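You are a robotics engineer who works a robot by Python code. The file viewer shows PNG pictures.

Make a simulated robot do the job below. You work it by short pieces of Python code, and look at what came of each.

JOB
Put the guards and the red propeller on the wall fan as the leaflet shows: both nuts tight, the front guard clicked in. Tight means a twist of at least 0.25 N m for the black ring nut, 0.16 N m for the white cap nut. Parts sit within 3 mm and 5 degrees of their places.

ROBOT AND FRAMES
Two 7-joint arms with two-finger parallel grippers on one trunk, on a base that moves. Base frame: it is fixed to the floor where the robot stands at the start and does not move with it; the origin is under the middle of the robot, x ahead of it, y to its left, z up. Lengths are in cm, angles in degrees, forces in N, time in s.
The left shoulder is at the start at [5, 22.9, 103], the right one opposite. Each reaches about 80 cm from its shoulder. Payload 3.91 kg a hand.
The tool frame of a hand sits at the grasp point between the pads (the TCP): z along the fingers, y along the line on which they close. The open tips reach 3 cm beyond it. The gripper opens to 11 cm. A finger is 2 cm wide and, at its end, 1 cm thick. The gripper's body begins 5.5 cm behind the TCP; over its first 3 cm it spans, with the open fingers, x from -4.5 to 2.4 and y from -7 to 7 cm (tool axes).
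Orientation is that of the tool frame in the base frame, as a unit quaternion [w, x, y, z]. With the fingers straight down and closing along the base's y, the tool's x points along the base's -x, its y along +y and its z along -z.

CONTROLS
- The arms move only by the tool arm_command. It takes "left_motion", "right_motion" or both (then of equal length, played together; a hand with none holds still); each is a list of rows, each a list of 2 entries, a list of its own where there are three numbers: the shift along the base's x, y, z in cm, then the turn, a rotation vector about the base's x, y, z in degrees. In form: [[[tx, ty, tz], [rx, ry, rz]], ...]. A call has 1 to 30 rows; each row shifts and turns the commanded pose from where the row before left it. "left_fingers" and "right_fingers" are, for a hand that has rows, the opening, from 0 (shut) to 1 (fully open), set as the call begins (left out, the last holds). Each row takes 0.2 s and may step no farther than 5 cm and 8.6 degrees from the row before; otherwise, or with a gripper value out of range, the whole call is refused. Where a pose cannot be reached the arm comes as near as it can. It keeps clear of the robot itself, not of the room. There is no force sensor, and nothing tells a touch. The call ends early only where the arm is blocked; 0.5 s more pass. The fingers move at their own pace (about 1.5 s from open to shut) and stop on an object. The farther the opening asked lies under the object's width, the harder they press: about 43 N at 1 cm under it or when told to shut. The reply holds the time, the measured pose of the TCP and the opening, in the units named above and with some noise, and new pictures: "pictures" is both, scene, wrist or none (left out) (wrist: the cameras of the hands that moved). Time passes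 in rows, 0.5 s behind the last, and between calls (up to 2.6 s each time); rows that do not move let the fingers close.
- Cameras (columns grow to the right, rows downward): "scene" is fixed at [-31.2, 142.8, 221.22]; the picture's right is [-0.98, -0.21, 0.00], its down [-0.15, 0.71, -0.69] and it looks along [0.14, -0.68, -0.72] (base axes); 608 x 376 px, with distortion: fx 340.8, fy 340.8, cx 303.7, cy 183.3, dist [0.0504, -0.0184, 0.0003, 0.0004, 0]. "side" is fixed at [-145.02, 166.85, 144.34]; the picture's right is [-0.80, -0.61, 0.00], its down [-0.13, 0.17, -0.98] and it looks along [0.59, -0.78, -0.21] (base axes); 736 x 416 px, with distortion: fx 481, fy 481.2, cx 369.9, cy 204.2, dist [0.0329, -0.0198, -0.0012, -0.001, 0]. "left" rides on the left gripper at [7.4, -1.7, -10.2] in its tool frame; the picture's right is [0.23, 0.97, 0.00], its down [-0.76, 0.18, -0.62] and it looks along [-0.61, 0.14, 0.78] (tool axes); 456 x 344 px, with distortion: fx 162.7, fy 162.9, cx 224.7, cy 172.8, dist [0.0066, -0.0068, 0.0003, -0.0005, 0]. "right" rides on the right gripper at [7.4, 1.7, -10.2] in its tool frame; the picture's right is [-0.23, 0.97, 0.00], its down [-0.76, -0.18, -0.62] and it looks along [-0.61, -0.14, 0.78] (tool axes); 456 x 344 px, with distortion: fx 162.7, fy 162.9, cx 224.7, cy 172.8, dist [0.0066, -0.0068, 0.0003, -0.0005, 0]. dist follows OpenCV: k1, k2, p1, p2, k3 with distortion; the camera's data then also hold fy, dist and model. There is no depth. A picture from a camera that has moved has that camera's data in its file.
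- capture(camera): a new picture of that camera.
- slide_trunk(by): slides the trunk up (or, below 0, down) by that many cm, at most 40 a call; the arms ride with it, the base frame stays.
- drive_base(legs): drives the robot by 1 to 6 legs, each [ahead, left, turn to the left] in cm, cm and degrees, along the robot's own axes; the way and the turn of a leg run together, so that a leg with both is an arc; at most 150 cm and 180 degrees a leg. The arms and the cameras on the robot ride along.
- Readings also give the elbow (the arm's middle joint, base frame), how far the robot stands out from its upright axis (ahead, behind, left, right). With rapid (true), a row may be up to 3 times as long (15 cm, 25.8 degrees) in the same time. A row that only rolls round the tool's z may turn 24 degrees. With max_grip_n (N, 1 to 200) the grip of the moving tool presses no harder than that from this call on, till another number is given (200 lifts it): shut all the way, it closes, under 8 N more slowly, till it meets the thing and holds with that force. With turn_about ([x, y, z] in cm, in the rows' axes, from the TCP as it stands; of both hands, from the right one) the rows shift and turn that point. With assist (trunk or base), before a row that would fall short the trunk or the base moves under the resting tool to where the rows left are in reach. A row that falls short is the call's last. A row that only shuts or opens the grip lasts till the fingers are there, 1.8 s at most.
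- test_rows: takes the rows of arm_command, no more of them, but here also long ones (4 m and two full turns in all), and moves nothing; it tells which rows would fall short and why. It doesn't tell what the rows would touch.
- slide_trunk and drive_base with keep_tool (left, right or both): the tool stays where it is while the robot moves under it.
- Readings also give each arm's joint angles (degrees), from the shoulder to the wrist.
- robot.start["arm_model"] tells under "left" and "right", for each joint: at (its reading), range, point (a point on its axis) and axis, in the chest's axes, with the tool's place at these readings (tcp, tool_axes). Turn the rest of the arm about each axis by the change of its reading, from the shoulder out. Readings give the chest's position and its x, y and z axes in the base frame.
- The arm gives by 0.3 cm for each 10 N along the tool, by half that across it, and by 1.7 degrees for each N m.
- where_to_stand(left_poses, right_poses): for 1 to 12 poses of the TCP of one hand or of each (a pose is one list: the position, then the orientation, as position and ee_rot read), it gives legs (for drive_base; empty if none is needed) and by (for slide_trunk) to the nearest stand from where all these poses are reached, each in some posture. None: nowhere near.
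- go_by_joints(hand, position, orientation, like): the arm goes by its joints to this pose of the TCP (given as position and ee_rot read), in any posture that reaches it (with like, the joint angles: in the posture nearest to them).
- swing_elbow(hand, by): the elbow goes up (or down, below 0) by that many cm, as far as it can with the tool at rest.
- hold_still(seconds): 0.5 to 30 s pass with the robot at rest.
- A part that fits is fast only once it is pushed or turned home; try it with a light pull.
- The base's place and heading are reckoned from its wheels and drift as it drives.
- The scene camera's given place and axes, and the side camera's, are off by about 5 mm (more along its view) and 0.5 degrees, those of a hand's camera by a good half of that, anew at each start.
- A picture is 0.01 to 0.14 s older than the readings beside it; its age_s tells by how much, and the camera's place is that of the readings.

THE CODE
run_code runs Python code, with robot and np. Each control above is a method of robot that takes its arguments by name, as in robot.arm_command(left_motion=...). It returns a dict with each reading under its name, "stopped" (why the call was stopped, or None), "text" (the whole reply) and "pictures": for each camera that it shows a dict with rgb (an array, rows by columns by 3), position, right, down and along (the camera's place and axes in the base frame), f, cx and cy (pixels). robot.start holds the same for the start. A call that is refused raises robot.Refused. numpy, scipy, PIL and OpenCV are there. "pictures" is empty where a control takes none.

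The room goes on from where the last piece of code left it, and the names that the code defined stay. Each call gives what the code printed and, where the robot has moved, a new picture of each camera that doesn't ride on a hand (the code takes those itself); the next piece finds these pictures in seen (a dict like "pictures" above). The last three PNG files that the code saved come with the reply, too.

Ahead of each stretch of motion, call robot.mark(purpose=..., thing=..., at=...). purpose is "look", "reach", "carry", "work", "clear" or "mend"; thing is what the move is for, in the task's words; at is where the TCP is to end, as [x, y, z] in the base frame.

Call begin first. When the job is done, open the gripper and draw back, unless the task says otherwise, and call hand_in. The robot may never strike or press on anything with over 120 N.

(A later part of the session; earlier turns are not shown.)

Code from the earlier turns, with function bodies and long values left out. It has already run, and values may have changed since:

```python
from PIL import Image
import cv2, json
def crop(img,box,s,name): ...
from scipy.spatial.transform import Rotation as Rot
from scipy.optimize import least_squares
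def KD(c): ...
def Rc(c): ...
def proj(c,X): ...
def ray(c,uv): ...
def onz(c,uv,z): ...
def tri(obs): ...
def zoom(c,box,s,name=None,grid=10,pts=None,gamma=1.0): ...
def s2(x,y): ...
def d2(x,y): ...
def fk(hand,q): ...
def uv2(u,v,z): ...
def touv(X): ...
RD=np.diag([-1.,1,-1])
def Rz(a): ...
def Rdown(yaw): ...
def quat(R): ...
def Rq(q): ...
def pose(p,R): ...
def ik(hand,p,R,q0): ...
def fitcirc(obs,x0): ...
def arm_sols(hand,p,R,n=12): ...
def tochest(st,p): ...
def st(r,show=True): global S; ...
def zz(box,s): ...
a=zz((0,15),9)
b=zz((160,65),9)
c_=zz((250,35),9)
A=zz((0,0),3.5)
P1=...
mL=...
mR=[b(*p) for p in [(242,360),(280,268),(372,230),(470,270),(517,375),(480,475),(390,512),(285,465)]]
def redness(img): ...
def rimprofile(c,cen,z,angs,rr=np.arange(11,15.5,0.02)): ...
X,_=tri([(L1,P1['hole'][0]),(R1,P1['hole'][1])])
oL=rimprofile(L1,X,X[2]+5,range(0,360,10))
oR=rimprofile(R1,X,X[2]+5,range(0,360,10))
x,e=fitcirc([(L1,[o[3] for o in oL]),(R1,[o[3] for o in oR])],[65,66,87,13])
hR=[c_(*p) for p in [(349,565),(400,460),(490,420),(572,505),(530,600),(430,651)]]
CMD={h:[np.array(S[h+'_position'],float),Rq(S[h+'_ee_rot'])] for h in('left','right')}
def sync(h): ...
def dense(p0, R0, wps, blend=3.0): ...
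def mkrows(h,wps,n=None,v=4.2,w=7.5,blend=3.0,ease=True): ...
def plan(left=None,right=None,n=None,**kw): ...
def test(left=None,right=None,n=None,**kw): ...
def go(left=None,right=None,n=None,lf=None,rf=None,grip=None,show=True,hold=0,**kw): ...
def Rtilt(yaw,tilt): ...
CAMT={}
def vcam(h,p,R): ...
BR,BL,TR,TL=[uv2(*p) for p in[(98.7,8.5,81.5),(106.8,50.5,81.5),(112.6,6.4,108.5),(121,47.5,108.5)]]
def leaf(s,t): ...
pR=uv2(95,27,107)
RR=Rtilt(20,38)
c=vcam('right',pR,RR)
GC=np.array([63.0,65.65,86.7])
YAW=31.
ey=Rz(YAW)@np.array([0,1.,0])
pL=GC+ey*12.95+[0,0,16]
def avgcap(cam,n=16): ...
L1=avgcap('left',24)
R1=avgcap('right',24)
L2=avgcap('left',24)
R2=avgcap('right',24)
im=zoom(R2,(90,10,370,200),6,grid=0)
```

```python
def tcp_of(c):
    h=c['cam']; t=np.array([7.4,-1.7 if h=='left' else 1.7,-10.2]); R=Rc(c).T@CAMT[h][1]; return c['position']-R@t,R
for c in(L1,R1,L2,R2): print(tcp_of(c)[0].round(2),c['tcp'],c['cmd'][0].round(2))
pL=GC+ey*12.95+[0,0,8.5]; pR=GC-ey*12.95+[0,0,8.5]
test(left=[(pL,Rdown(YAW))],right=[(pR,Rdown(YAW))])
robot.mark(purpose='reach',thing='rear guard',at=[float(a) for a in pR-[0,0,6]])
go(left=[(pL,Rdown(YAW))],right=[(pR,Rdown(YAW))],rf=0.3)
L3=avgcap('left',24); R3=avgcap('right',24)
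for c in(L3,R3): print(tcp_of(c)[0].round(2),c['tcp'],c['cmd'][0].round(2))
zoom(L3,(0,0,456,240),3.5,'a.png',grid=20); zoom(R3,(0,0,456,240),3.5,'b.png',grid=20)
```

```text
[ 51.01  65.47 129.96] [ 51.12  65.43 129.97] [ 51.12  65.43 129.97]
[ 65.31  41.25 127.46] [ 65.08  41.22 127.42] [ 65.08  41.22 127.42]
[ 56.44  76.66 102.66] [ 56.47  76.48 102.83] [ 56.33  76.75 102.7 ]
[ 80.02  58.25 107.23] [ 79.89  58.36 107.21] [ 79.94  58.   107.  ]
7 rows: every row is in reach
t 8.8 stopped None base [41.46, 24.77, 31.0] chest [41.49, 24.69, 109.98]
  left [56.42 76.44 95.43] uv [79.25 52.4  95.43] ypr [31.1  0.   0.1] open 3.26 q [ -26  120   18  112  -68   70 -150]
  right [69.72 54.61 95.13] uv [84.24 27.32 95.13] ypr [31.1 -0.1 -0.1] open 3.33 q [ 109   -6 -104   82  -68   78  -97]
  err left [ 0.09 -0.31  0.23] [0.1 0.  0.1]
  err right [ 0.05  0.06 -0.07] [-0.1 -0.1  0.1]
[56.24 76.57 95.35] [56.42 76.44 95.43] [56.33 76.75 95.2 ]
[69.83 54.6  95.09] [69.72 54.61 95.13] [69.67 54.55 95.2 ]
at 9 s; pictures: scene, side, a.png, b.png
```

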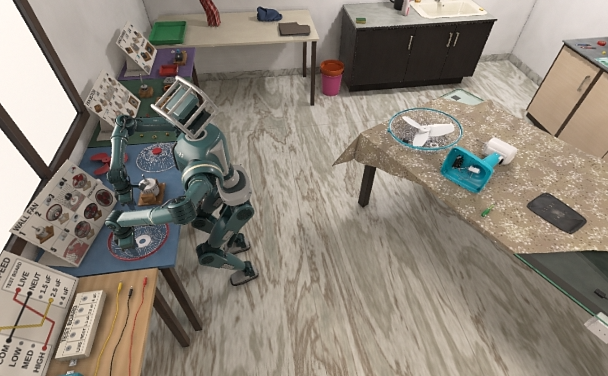

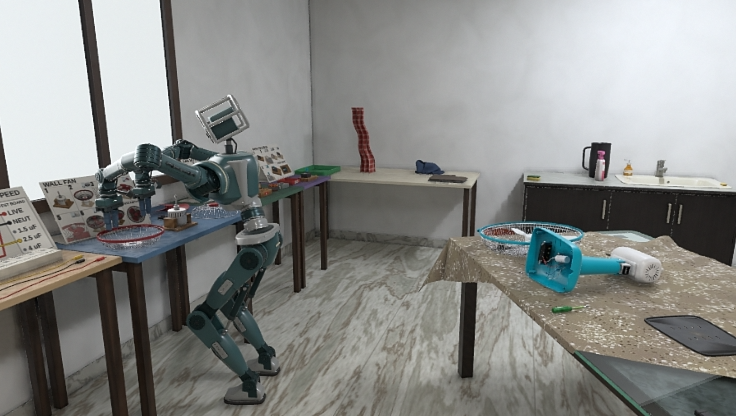

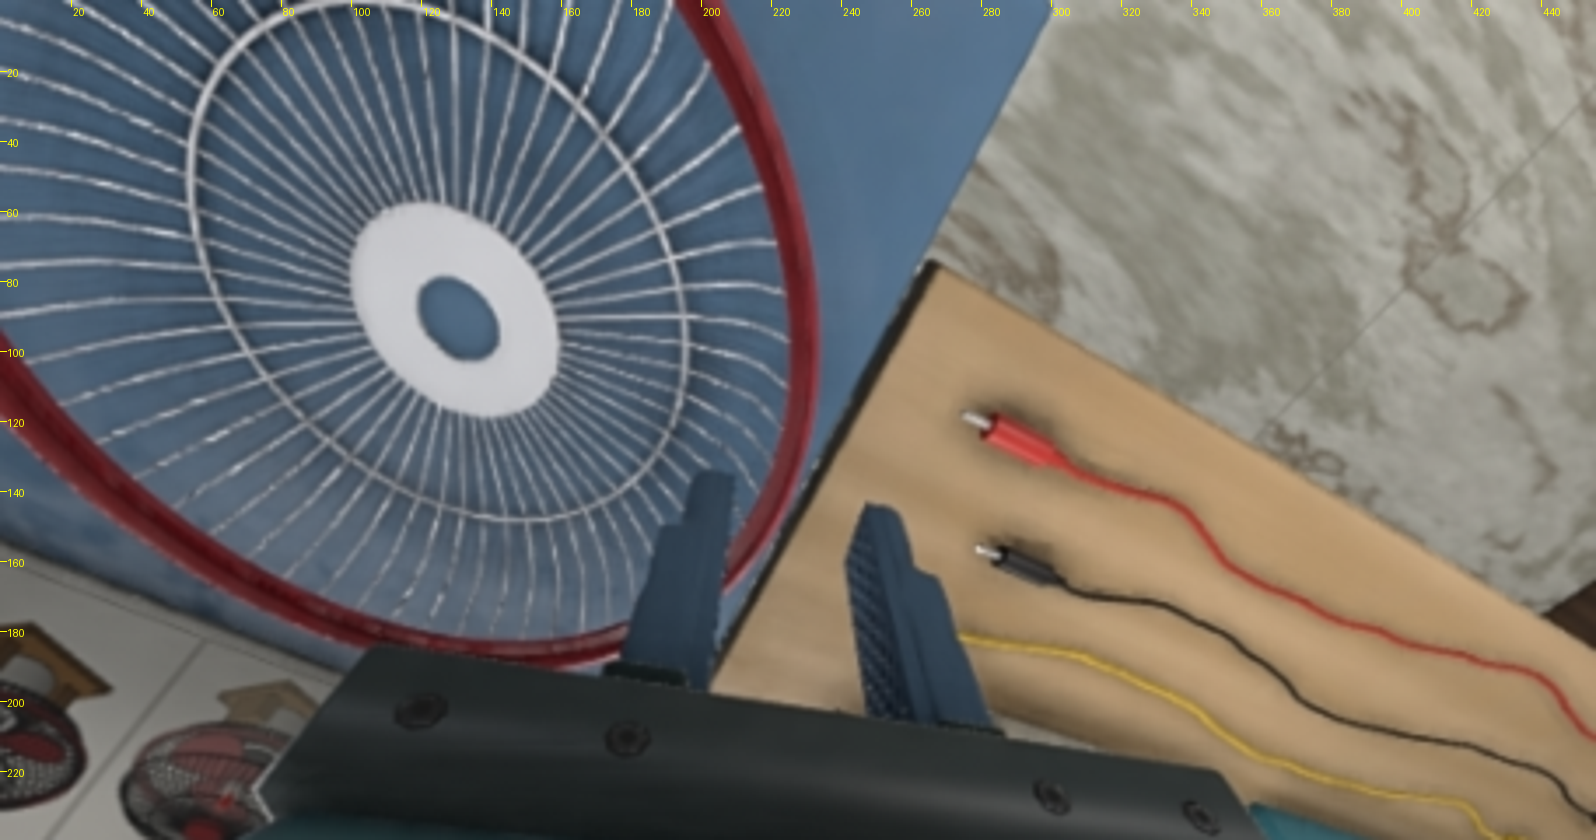

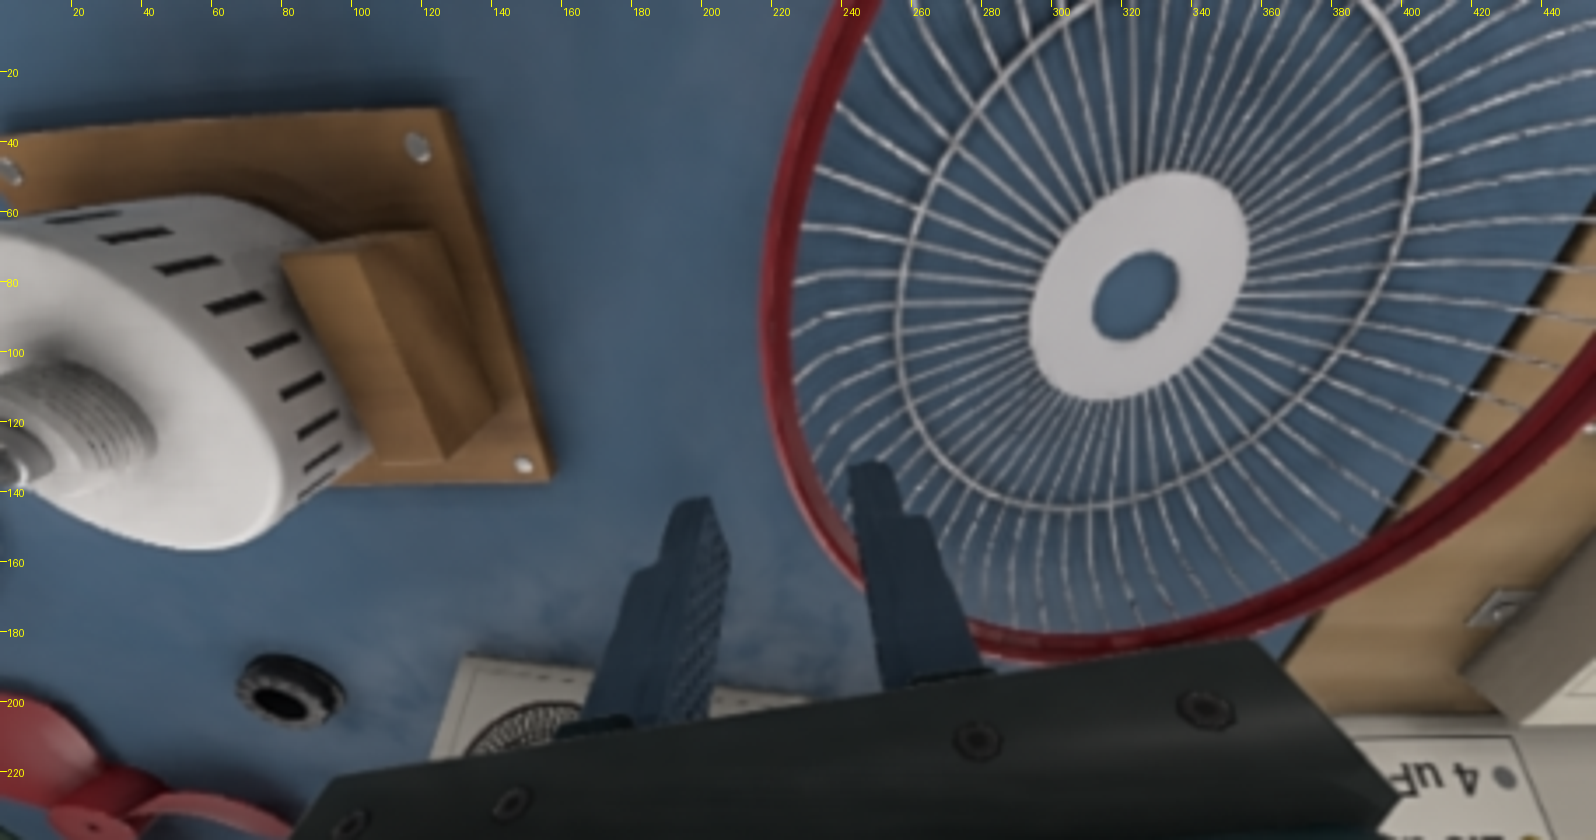

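```python
from scipy.ndimage import map_coordinates, gaussian_filter1d
def circ(cen,r,angs,tilt=(0,0)):
    a=np.radians(np.array(angs,float)); x=r*np.cos(a); y=r*np.sin(a)
    return np.c_[cen[0]+x,cen[1]+y,cen[2]+x*tilt[0]+y*tilt[1]]
def gray(c): return c['rgb'].astype(float).mean(-1)
def edges(c,img,cen,r,angs,pol,win=3.5,thr=3,ridge=False,tilt=(0,0)):
    # pol=+1: value rises outward
    out=[]; H,W=img.shape
    for an in angs:
        p=proj(c,circ(cen,r,[an-1,an,an+1],tilt)); t=p[2]-p[0]; n=np.array([t[1],-t[0]]); n/=np.linalg.norm(n)
        po=proj(c,circ(cen,r*1.02,[an],tilt))[0]
        if n@(po-p[1])<0:n=-n
        s=np.arange(-win,win+.01,0.1); q=p[1]+s[:,None]*n
        if q[:,0].min()<1 or q[:,0].max()>W-2 or q[:,1].min()<1 or q[:,1].max()>H-2: continue
        tt=np.array([-n[1],n[0]])
        v=np.mean([map_coordinates(img,[(q+k*tt)[:,1],(q+k*tt)[:,0]],order=1) for k in(-.7,0,.7)],0)
        g=pol*(gaussian_filter1d(v,6,order=1,mode='nearest')*10 if not ridge else -gaussian_filter1d(v,8,order=2,mode='nearest')*100)
        k=g.argmax()
        if g[k]>thr and 3<k<len(s)-4: out.append(q[k])
    return np.array(out).reshape(-1,2)
def circres(c,uv,cen,r,tilt=(0,0)):
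    # signed pixel distance of image points from projected circle
    if len(uv)==0: return np.zeros(0)
    d=ray(c,uv); nrm=np.array([-tilt[0],-tilt[1],1.]); t=((np.array(cen)-c['position'])@nrm)/(d@nrm); P=c['position']+d*t[:,None]
    an=np.degrees(np.arctan2(P[:,1]-cen[1],P[:,0]-cen[0]))
    for it in range(2):
        p=proj(c,circ(cen,r,an,tilt)); tg=(proj(c,circ(cen,r,an+.1,tilt))-p)/.1; an=an+np.sum((uv-p)*tg,1)/np.sum(tg*tg,1)
    p=proj(c,circ(cen,r,an,tilt)); tg/=np.linalg.norm(tg,axis=1,keepdims=True)
    return (uv-p)[:,0]*tg[:,1]-(uv-p)[:,1]*tg[:,0]
def pert(c,dp,dr):
    # dp, dr in camera axes (cm, deg)
    o=dict(c); M=Rc(c); o['position']=c['position']+M.T@dp; M2=Rot.from_rotvec(dr,degrees=True).as_matrix().T@M
    o['right'],o['down'],o['along']=M2; return o
X,e=tri([(L3,A(458,318)),(R3,A(1136,296))]); print(X,e)
ims=[]
for c in(L3,R3):
    o=(-1,1); op=3.3; p,R=tcp_of(c); F=[]
    for sy in o:
        for sx in o:
            for yy in(op/2,op/2+1):
                F+= [p+R@np.array([sx,sy*yy,z]) for z in np.arange(-3,3.01,0.5)]
    ims.append(np.array(zoom(c,(165,120,285,215),7,pts=[proj(c,F)],gamma=0.6)))
Image.fromarray(np.hstack(ims)).save('a.png')
zoom(R3,(330,100,456,200),11,'b.png',gamma=0.7); zoom(L3,(0,80,130,200),11,'c.png',gamma=0.7)
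```

```text
[62.7833173  65.70811057 81.92716563] [array([-0. , -1.3]), array([0. , 1.3])]
at 9 s; pictures: a.png, b.png, c.png
```

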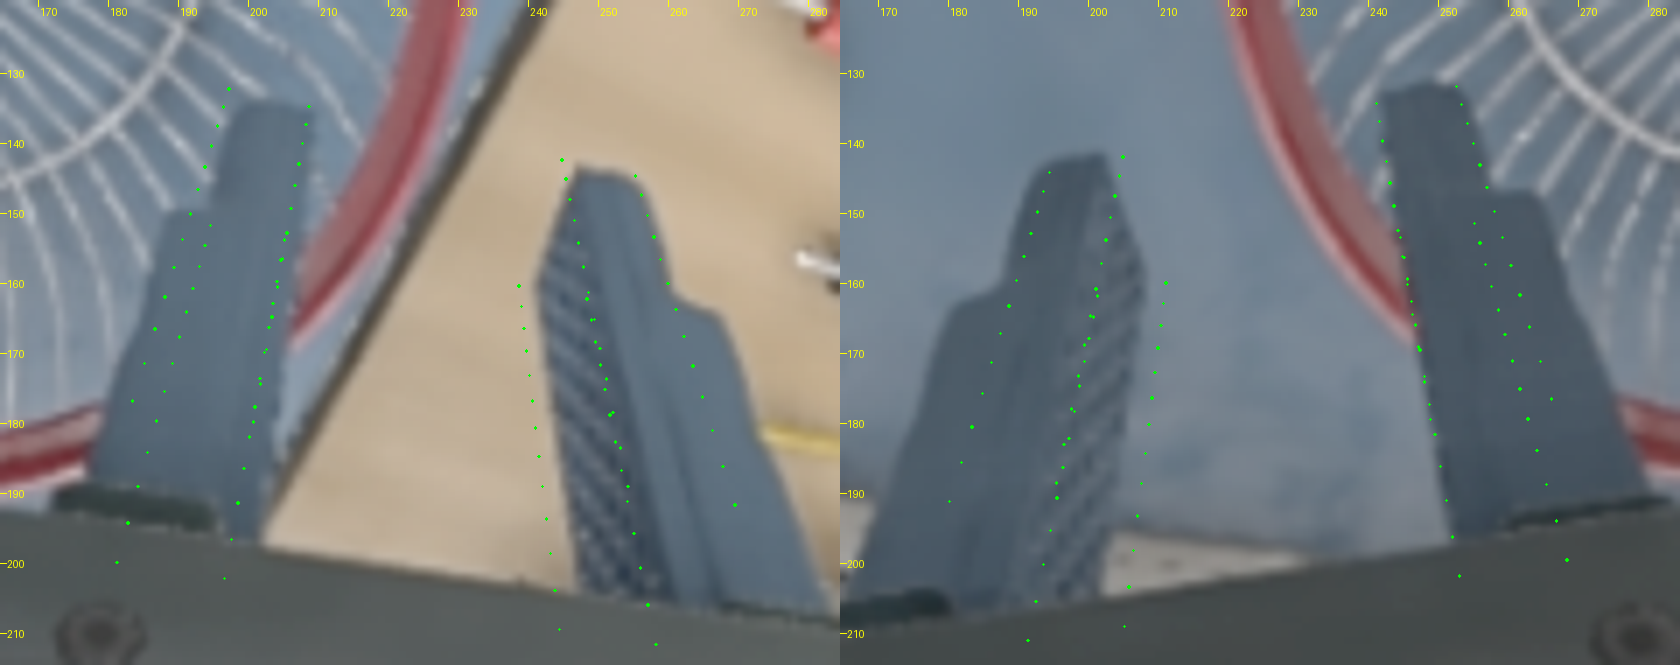

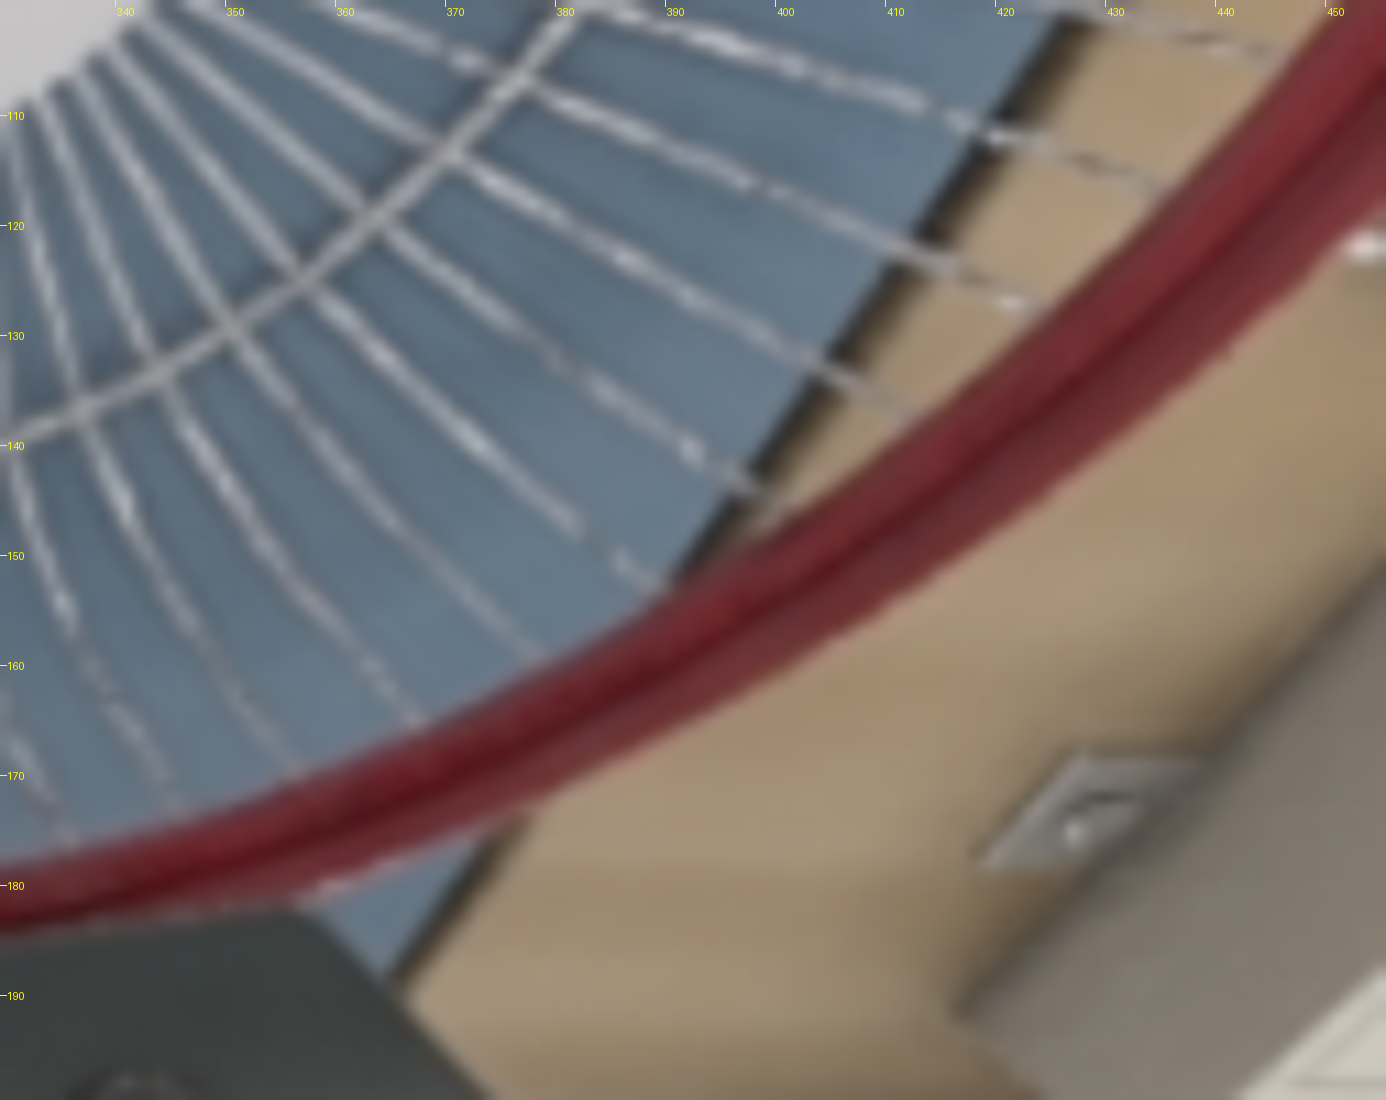

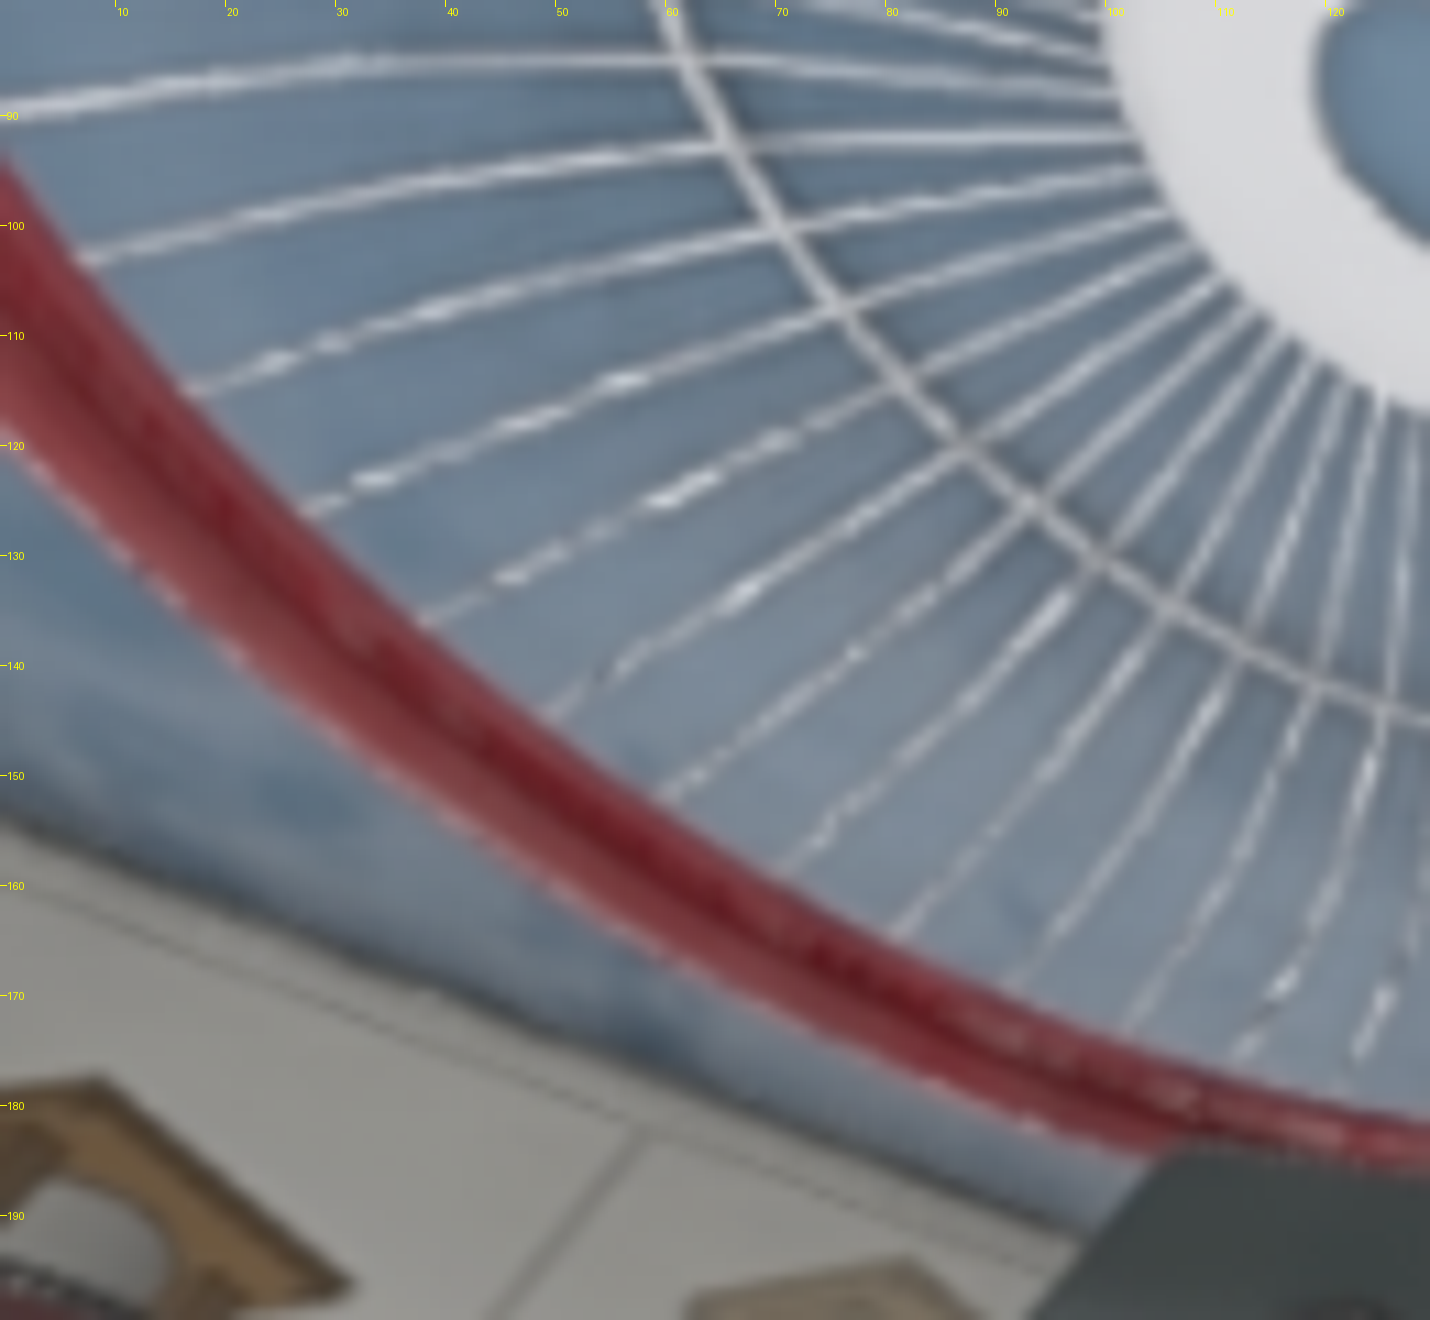

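```python
C0=np.array([62.85,65.7])
views={'L1':L1,'L2':L2,'L3':L3,'R1':R1,'R3':R3}
def bodymask(c,uv):
    uv=np.atleast_2d(uv); u,v=uv[:,0],uv[:,1]
    if c['cam']=='right': u=449.4-u
    return v<182+np.clip(u-105,0,400)*0.145+np.clip(105-u,0,100)*1.2
def fingermask(c,uv,op):
    p,R=tcp_of(c); ok=np.ones(len(uv),bool)
    for sy in(-1,1):
        F=[p+R@np.array([sx*1.3,sy*yy,z]) for sx in(-1,1) for yy,z in((op/2-.3,3.4),(op/2+1.3,3.4),(op/2+2,1),(op/2+2.3,-5),(op/2-.3,-5))]
        hull=cv2.convexHull(proj(c,F).astype(np.float32))
        ok&=np.array([cv2.pointPolygonTest(hull,(float(a),float(b)),False)<0 for a,b in uv],bool)
    return ok
OP={'L1':11,'R1':11,'L2':3.3,'L3':3.3,'R3':3.3}
obs=[]
for k,c in views.items():
    g=c['rgb'][...,0].astype(float); rd=redness(c['rgb'])*100
    f=lambda uv:uv[bodymask(c,uv)&fingermask(c,uv,OP[k])] if len(uv) else uv
    obs.append((k,'hole',f(edges(c,g,[*C0,81.95],1.48,range(0,360,15),1,3))))
    obs.append((k,'hub',f(edges(c,g,[*C0,81.95],3.74,range(0,360,10),-1,3))))
    if k not in('L1','R1'): obs.append((k,'wire',f(edges(c,g,[*C0,82.3],8.2,range(0,360,7),1,5,ridge=True))))
    cp=c['position'][:2]-C0
    far=[a for a in range(0,360,6) if cp@np.array([np.cos(np.radians(a)),np.sin(np.radians(a))])<6]
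    near=[a for a in range(0,360,3) if abs(cp@np.array([np.cos(np.radians(a)),np.sin(np.radians(a))])-13.5)<1.8]
    obs.append((k,'rin',f(edges(c,rd,[*C0,86.2],12.6,far,1,5))))
    obs.append((k,'rout',f(edges(c,rd,[*C0,87.3],13.4,far,-1,5))))
    if near and k not in('L1','R1'):
        obs.append((k,'rinN',f(edges(c,rd,[*C0,86.5],12.6,near,1,5))))
        obs.append((k,'routN',f(edges(c,rd,[*C0,87.],13.4,near,-1,5))))
names=['hole','hub','wire','rin','rout','rinN','routN']
init={'hole':(1.48,81.95),'hub':(3.74,81.95),'wire':(8.2,82.3),'rin':(12.6,86.2),'rout':(13.4,87.3),'rinN':(12.6,86.5),'routN':(13.4,87)}
vk=list(views)
def unpack(x):
    cen=x[:2]; g={n:x[2+2*i:4+2*i] for i,n in enumerate(names)}; o=2+2*len(names)
    m={'left':x[o:o+6],'right':x[o+6:o+12]}; o+=12
    cs={}
    for i,k in enumerate(vk):
        d=m[views[k]['cam']]+x[o+6*i:o+6*i+6]; cs[k]=pert(views[k],d[:3],d[3:])
    return cen,g,m,cs,x[o:]
def fun(x):
    cen,g,m,cs,pv=unpack(x); r=[]
    for k,n,uv in obs: r.append(circres(cs[k],uv,[*cen,g[n][1]],g[n][0])/0.6)
    for h in m: r.append(m[h]/np.array([.2,.2,.3,.3,.3,.3]))
    r.append((pv.reshape(-1,6)/np.array([.1,.1,.1,.1,.1,.1])).ravel())
    r.append([(g['rinN'][1]-86.5)/.2,(g['routN'][1]-87)/.2,(g['hole'][1]-g['hub'][1])/.1])
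    return np.concatenate(r)
x0=np.r_[C0,np.ravel([init[n] for n in names]),np.zeros(12+6*len(vk))]
s=least_squares(fun,x0,loss='soft_l1'); cen,g,m,cs,pv=unpack(s.x)
print(cen.round(2),{k:v.round(2) for k,v in g.items()},{k:v.round(2) for k,v in m.items()}); print(pv.reshape(-1,6).round(2))
print([(k,n,len(uv),round(float(np.std(circres(cs[k],uv,[*cen,g[n][1]],g[n][0]))),2)) for k,n,uv in obs if len(uv)])
for k,nm in(('L3','a.png'),('R3','b.png')): zoom(views[k],(0,0,456,240),3.5,nm,grid=20,pts=[uv for kk,n,uv in obs if kk==k and len(uv)])
```

```text
[62.94 65.74] {'hole': array([ 1.45, 81.89]), 'hub': array([ 3.69, 81.9 ]), 'wire': array([ 8.5 , 82.03]), 'rin': array([12.51, 86.11]), 'rout': array([13.25, 87.19]), 'rinN': array([12.49, 86.52]), 'routN': array([13.32, 87.1 ])} {'left': array([-0.18, -0.05, -0.16, -0.11,  0.17,  0.43]), 'right': array([ 0.25, -0.08,  0.4 , -0.1 ,  0.04, -0.16])}
[[-0.02  0.03 -0.05 -0.02 -0.02 -0.01]
 [ 0.01 -0.02 -0.05  0.01  0.02  0.03]
 [-0.02 -0.02  0.11 -0.    0.02  0.01]
 [ 0.03 -0.06 -0.01  0.06  0.04 -0.  ]
 [ 0.01  0.04  0.03 -0.08 -0.03 -0.01]]
[('L1', 'hole', 24, 0.08), ('L1', 'hub', 36, 0.13), ('L1', 'rin', 36, 0.11), ('L1', 'rout', 34, 0.13), ('L2', 'hole', 24, 0.14), ('L2', 'hub', 36, 0.16), ('L2', 'wire', 52, 0.43), ('L2', 'rin', 23, 0.23), ('L2', 'rout', 23, 0.43), ('L2', 'rinN', 15, 0.13), ('L2', 'routN', 14, 0.1), ('L3', 'hole', 24, 0.15), ('L3', 'hub', 36, 0.16), ('L3', 'wire', 47, 0.11), ('L3', 'rin', 15, 0.15), ('L3', 'rout', 8, 0.24), ('L3', 'rinN', 14, 0.16), ('L3', 'routN', 13, 0.09), ('R1', 'hole', 24, 0.12), ('R1', 'hub', 36, 0.15), ('R1', 'rin', 23, 0.39), ('R1', 'rout', 23, 0.29), ('R3', 'hole', 24, 0.17), ('R3', 'hub', 36, 0.21), ('R3', 'wire', 38, 0.73), ('R3', 'rin', 16, 0.32), ('R3', 'rout', 10, 0.75), ('R3',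 'rinN', 15, 0.2), ('R3', 'routN', 14, 0.15)]
at 9 s; pictures: a.png, b.png
```

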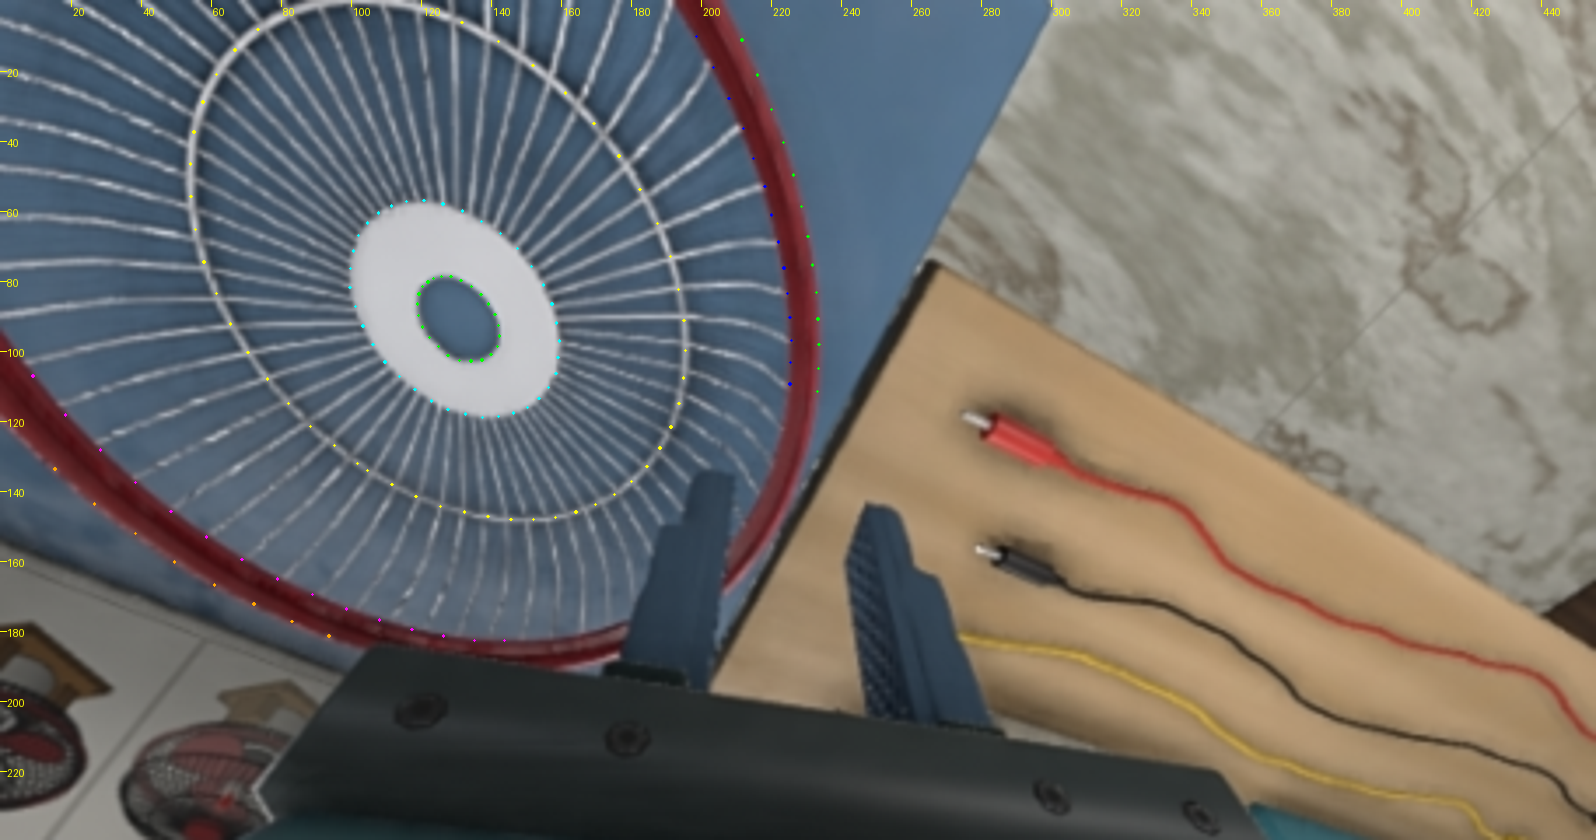

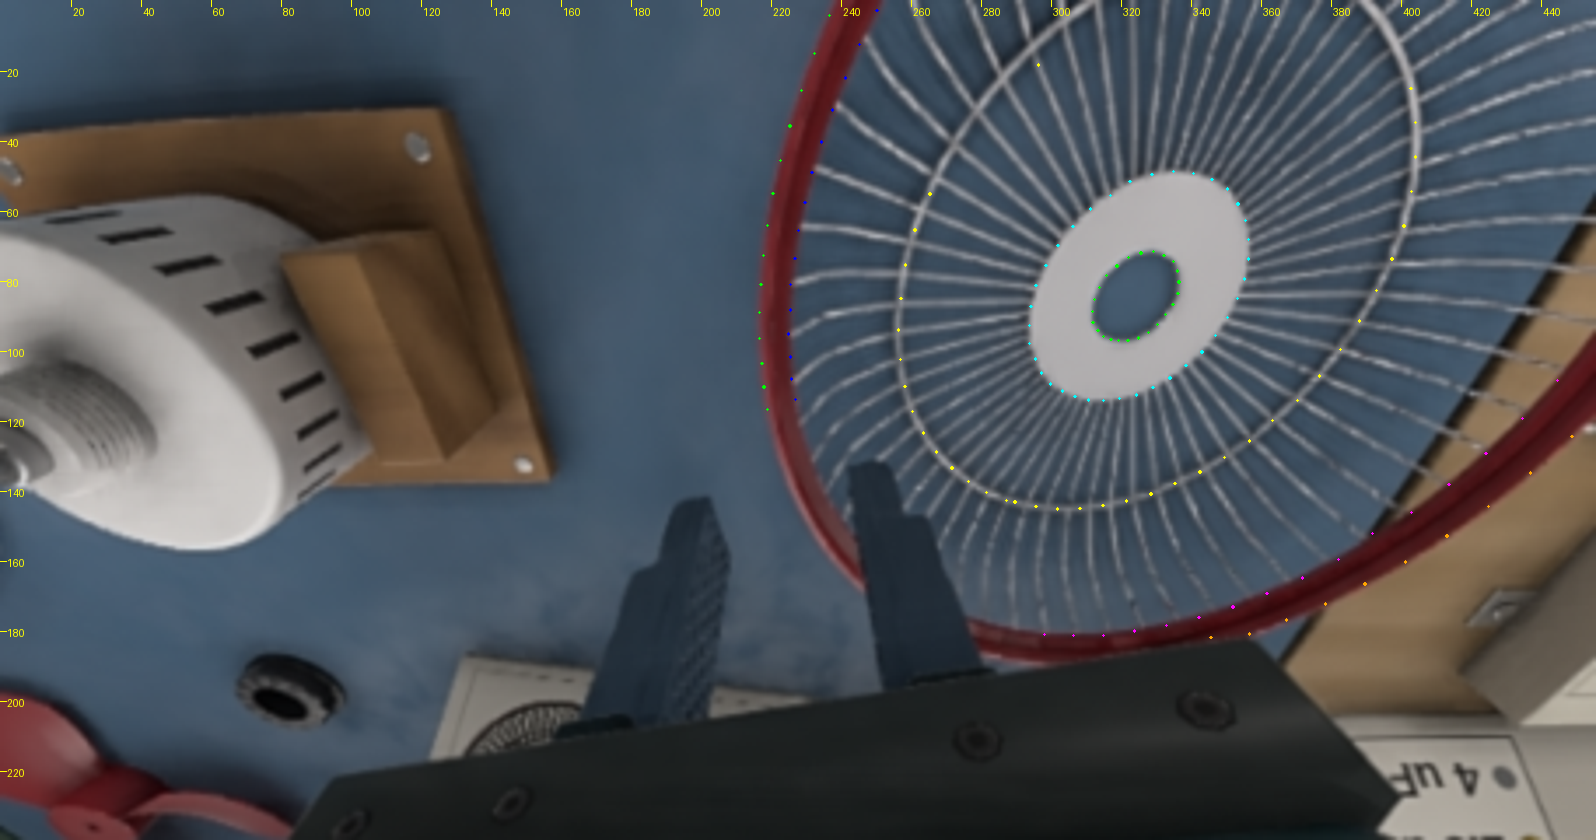

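```python
MNT={h:m[h].copy() for h in m}
def cor(c): return pert(c,MNT[c['cam']][:3],MNT[c['cam']][3:])
CMD['left'][0]+=[0.04,-0.2,0.1]; CMD['right'][0]+=[0.09,0.1,0.0]
GC=np.array([cen[0],cen[1],88.75])
pL=GC+ey*12.9; pR=GC-ey*12.9
go(left=[(pL,Rdown(YAW))],right=[(pR,Rdown(YAW))],v=2.5)
L4=avgcap('left',8); R4=avgcap('right',8)
ims=[np.array(zoom(c,(150,90,300,215),5.5,gamma=0.7)) for c in(L4,R4)]
Image.fromarray(np.hstack(ims)).save('a.png')
```

```text
t 10.1 stopped None base [41.46, 24.77, 31.0] chest [41.58, 24.59, 109.88]
  left [56.15 76.81 89.  ] uv [79.13 52.84 89.  ] ypr [31.1  0.   0.1] open 3.26 q [ -34  121   15  113  -73   60 -148]
  right [69.67 54.86 88.77] uv [84.28 27.58 88.77] ypr [31.1 -0.2  0.1] open 3.33 q [ 104   -8 -109   82  -72   72  -96]
  err left [-0.15  0.01  0.25] [0.1 0.  0.1]
  err right [0.08 0.17 0.02] [ 0.1 -0.2  0.1]
at 10 s; pictures: scene, side, a.png
```

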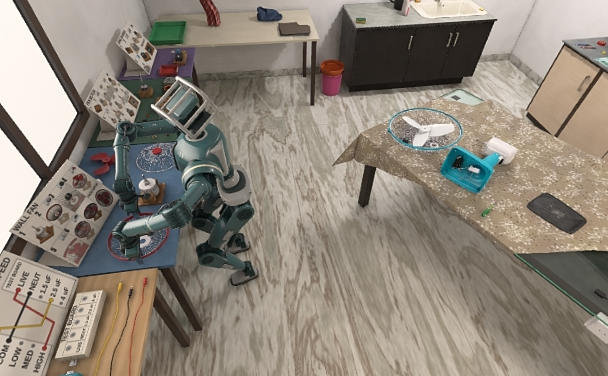

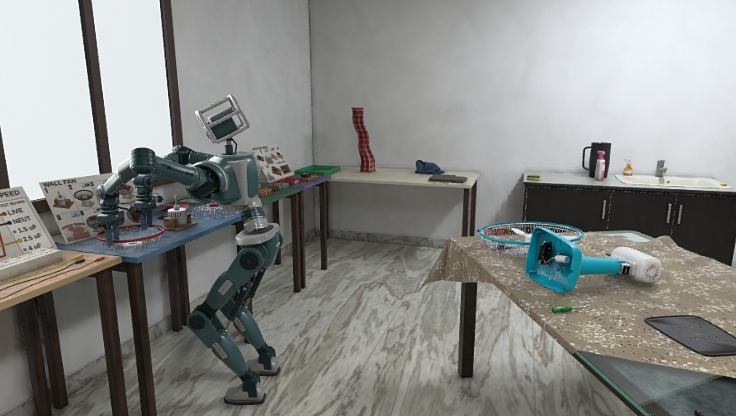

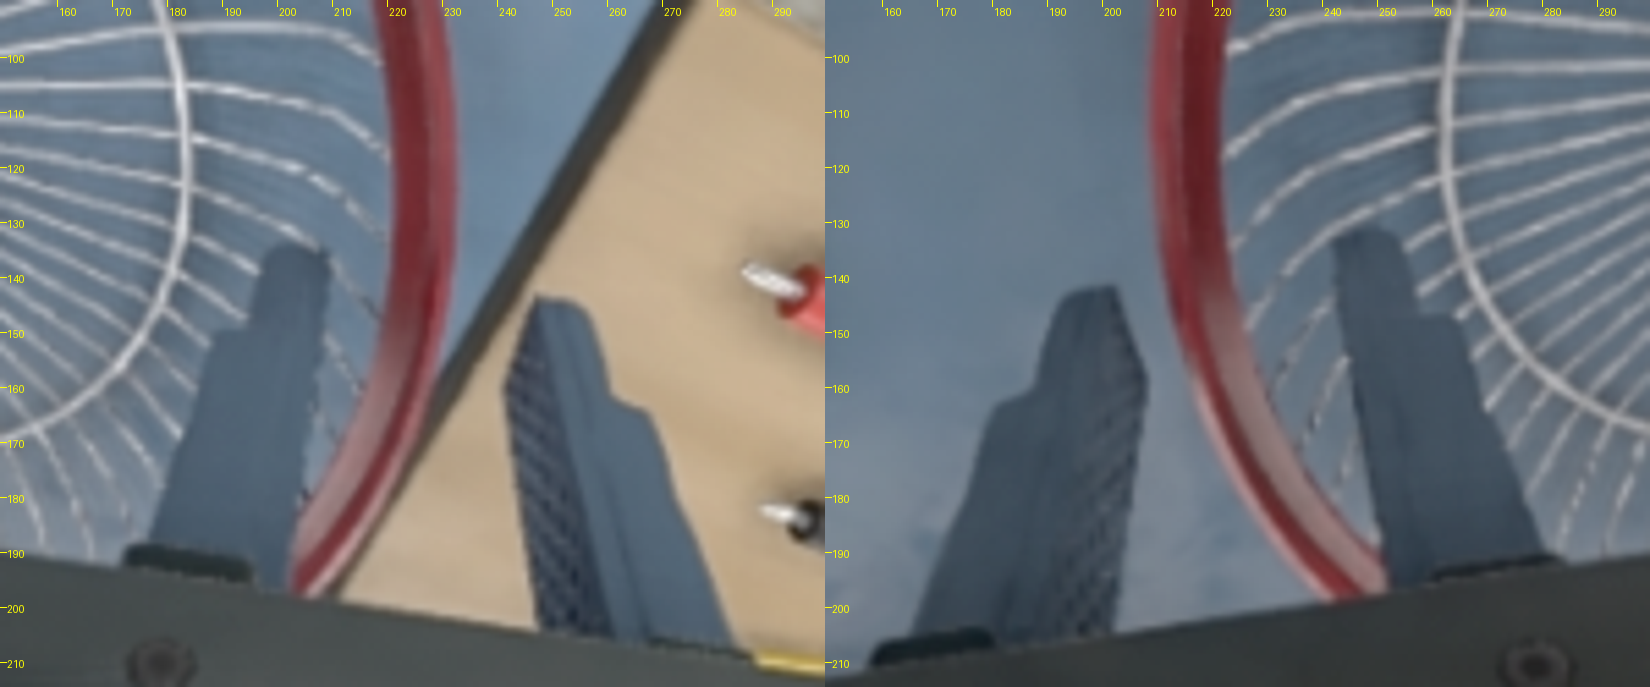

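```python
GD={'hole':(1.45,0),'hub':(3.69,0),'wire':(8.5,0.13),'rin':(12.51,4.22),'rout':(13.25,5.3),'rinN':(12.49,4.6),'routN':(13.32,5.2)}
def guard_obs(c,X,op,tilt=(0,0),use=('hole','hub','wire','rinN','routN'),win=4):
    g=c['rgb'][...,0].astype(float); rd=redness(c['rgb'])*100; cc=cor(c); o=[]
    f=lambda uv:uv[bodymask(c,uv)&fingermask(c,uv,op)] if len(uv) else uv
    cp=cc['position'][:2]-X[:2]
    dot=lambda a:cp@np.array([np.cos(np.radians(a)),np.sin(np.radians(a))])
    near=[a for a in range(0,360,3) if abs(dot(a)-13.5)<1.8]; far=[a for a in range(0,360,6) if dot(a)<6]
    spec={'hole':(g,range(0,360,15),1,False),'hub':(g,range(0,360,10),-1,False),'wire':(g,range(0,360,7),1,True),'rinN':(rd,near,1,False),'routN':(rd,near,-1,False),'rin':(rd,far,1,False),'rout':(rd,far,-1,False)}
    for n in use:
        im,an,pol,rg=spec[n]; o.append((cc,n,f(edges(cc,im,gcen(X,tilt,n),GD[n][0],an,pol,win,ridge=rg,tilt=tilt))))
    return o
def gcen(X,tilt,n): return np.array(X)+GD[n][1]*np.array([-tilt[0],-tilt[1],1])
def guard_fit(cams,X,op,use=('hole','hub','wire','rinN','routN'),its=2,win=5):
    x=np.r_[X,0,0]
    for it in range(its):
        o=sum([guard_obs(c,x[:3],op,x[3:],use,win if it==0 else 2.5) for c in cams],[])
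        s=least_squares(lambda x:np.concatenate([circres(cc,uv,gcen(x[:3],x[3:],n),GD[n][0],x[3:]) for cc,n,uv in o]),x,loss='soft_l1',f_scale=.3); x=s.x
    return x,np.median(np.abs(s.fun)),o
for c in(L4,R4):
    x,e,o=guard_fit([c],np.array([*cen,81.9]),3.3); p,R=tcp_of(c)
    print(c['cam'],x[:3].round(2),np.degrees(x[3:]).round(2),round(e,2),'in tool',(R.T@(x[:3]-p)).round(2),'tcp',p.round(2))
```

```text
left [62.96 65.71 81.96] [0.08 0.04] 0.11 in tool [ -0.24 -13.13   6.85] tcp [55.98 76.82 88.82]
right [63.04 65.6  82.  ] [-0.22  0.1 ] 0.13 in tool [ 0.17 12.77  6.85] tcp [69.74 54.71 88.82]
at 10 s; pictures: none, as the robot has not moved
```

```python
Z=[[[0,0,0],[0,0,0]]]
r=st(robot.arm_command(left_motion=Z,right_motion=Z,left_fingers=0,right_fingers=0,max_grip_n=30))
L5=avgcap('left',8); R5=avgcap('right',8)
for c in(L5,R5):
    x,e,o=guard_fit([c],np.array([*cen,81.9]),0.8,use=('hole','hub','wire')); p,R=tcp_of(c)
    print(c['cam'],x[:3].round(2),np.degrees(x[3:]).round(2),round(e,2),'in tool',(R.T@(x[:3]-p)).round(2),'tcp',p.round(2))
ims=[np.array(zoom(c,(150,90,300,215),5.5,gamma=0.7)) for c in(L5,R5)]
Image.fromarray(np.hstack(ims)).save('a.png')
# motor with the corrected cameras
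o=[]
for c in(L1,R1,R3):
    cc=cor(c); uv=edges(cc,gray(c),[73.65,37.07,90.2],4.26,range(0,360,8),-1,4); o.append((cc,uv))
s=least_squares(lambda x:np.concatenate([circres(cc,uv,x[:3],x[3]) for cc,uv in o]),[73.65,37.07,90.2,4.26],loss='soft_l1',f_scale=.3); print('motor top',s.x.round(2),np.median(abs(s.fun)))
MC=s.x[:3].copy()
print(tri([(cor(L1),P1['shafttop'][0]),(cor(R1),P1['shafttop'][1])]))
zoom(R3,(0,50,120,170),8,'b.png',pts=[o[2][1]])
```

```text
t 11.2 stopped None base [41.46, 24.77, 31.0] chest [41.56, 24.59, 109.87]
  left [56.11 76.57 89.03] uv [79.01 52.62 89.03] ypr [31.2 -0.6 -0.8] open 1.27 q [ -34  120   15  112  -72   60 -149]
  right [69.49 54.94 88.94] uv [84.14 27.71 88.94] ypr [31.4  0.3  0.6] open 1.34 q [ 104   -7 -109   82  -72   71  -96]
left [62.81 65.99 81.96] [-0.06 -0.11] 0.12 in tool [ -0.07 -12.59   7.19] tcp [56.15 76.82 88.93]
right [62.85 65.91 81.96] [-0.21  0.22] 0.09 in tool [ 0.03 12.75  7.06] tcp [69.55 54.93 88.79]
motor top [73.34 37.3  90.46  4.13] 0.47204539302533854
(array([73.31669699, 37.26552299, 97.34942519]), [array([0. , 0.3]), array([-0.1, -0.3])])
at 11 s; pictures: scene, side, a.png, b.png
```

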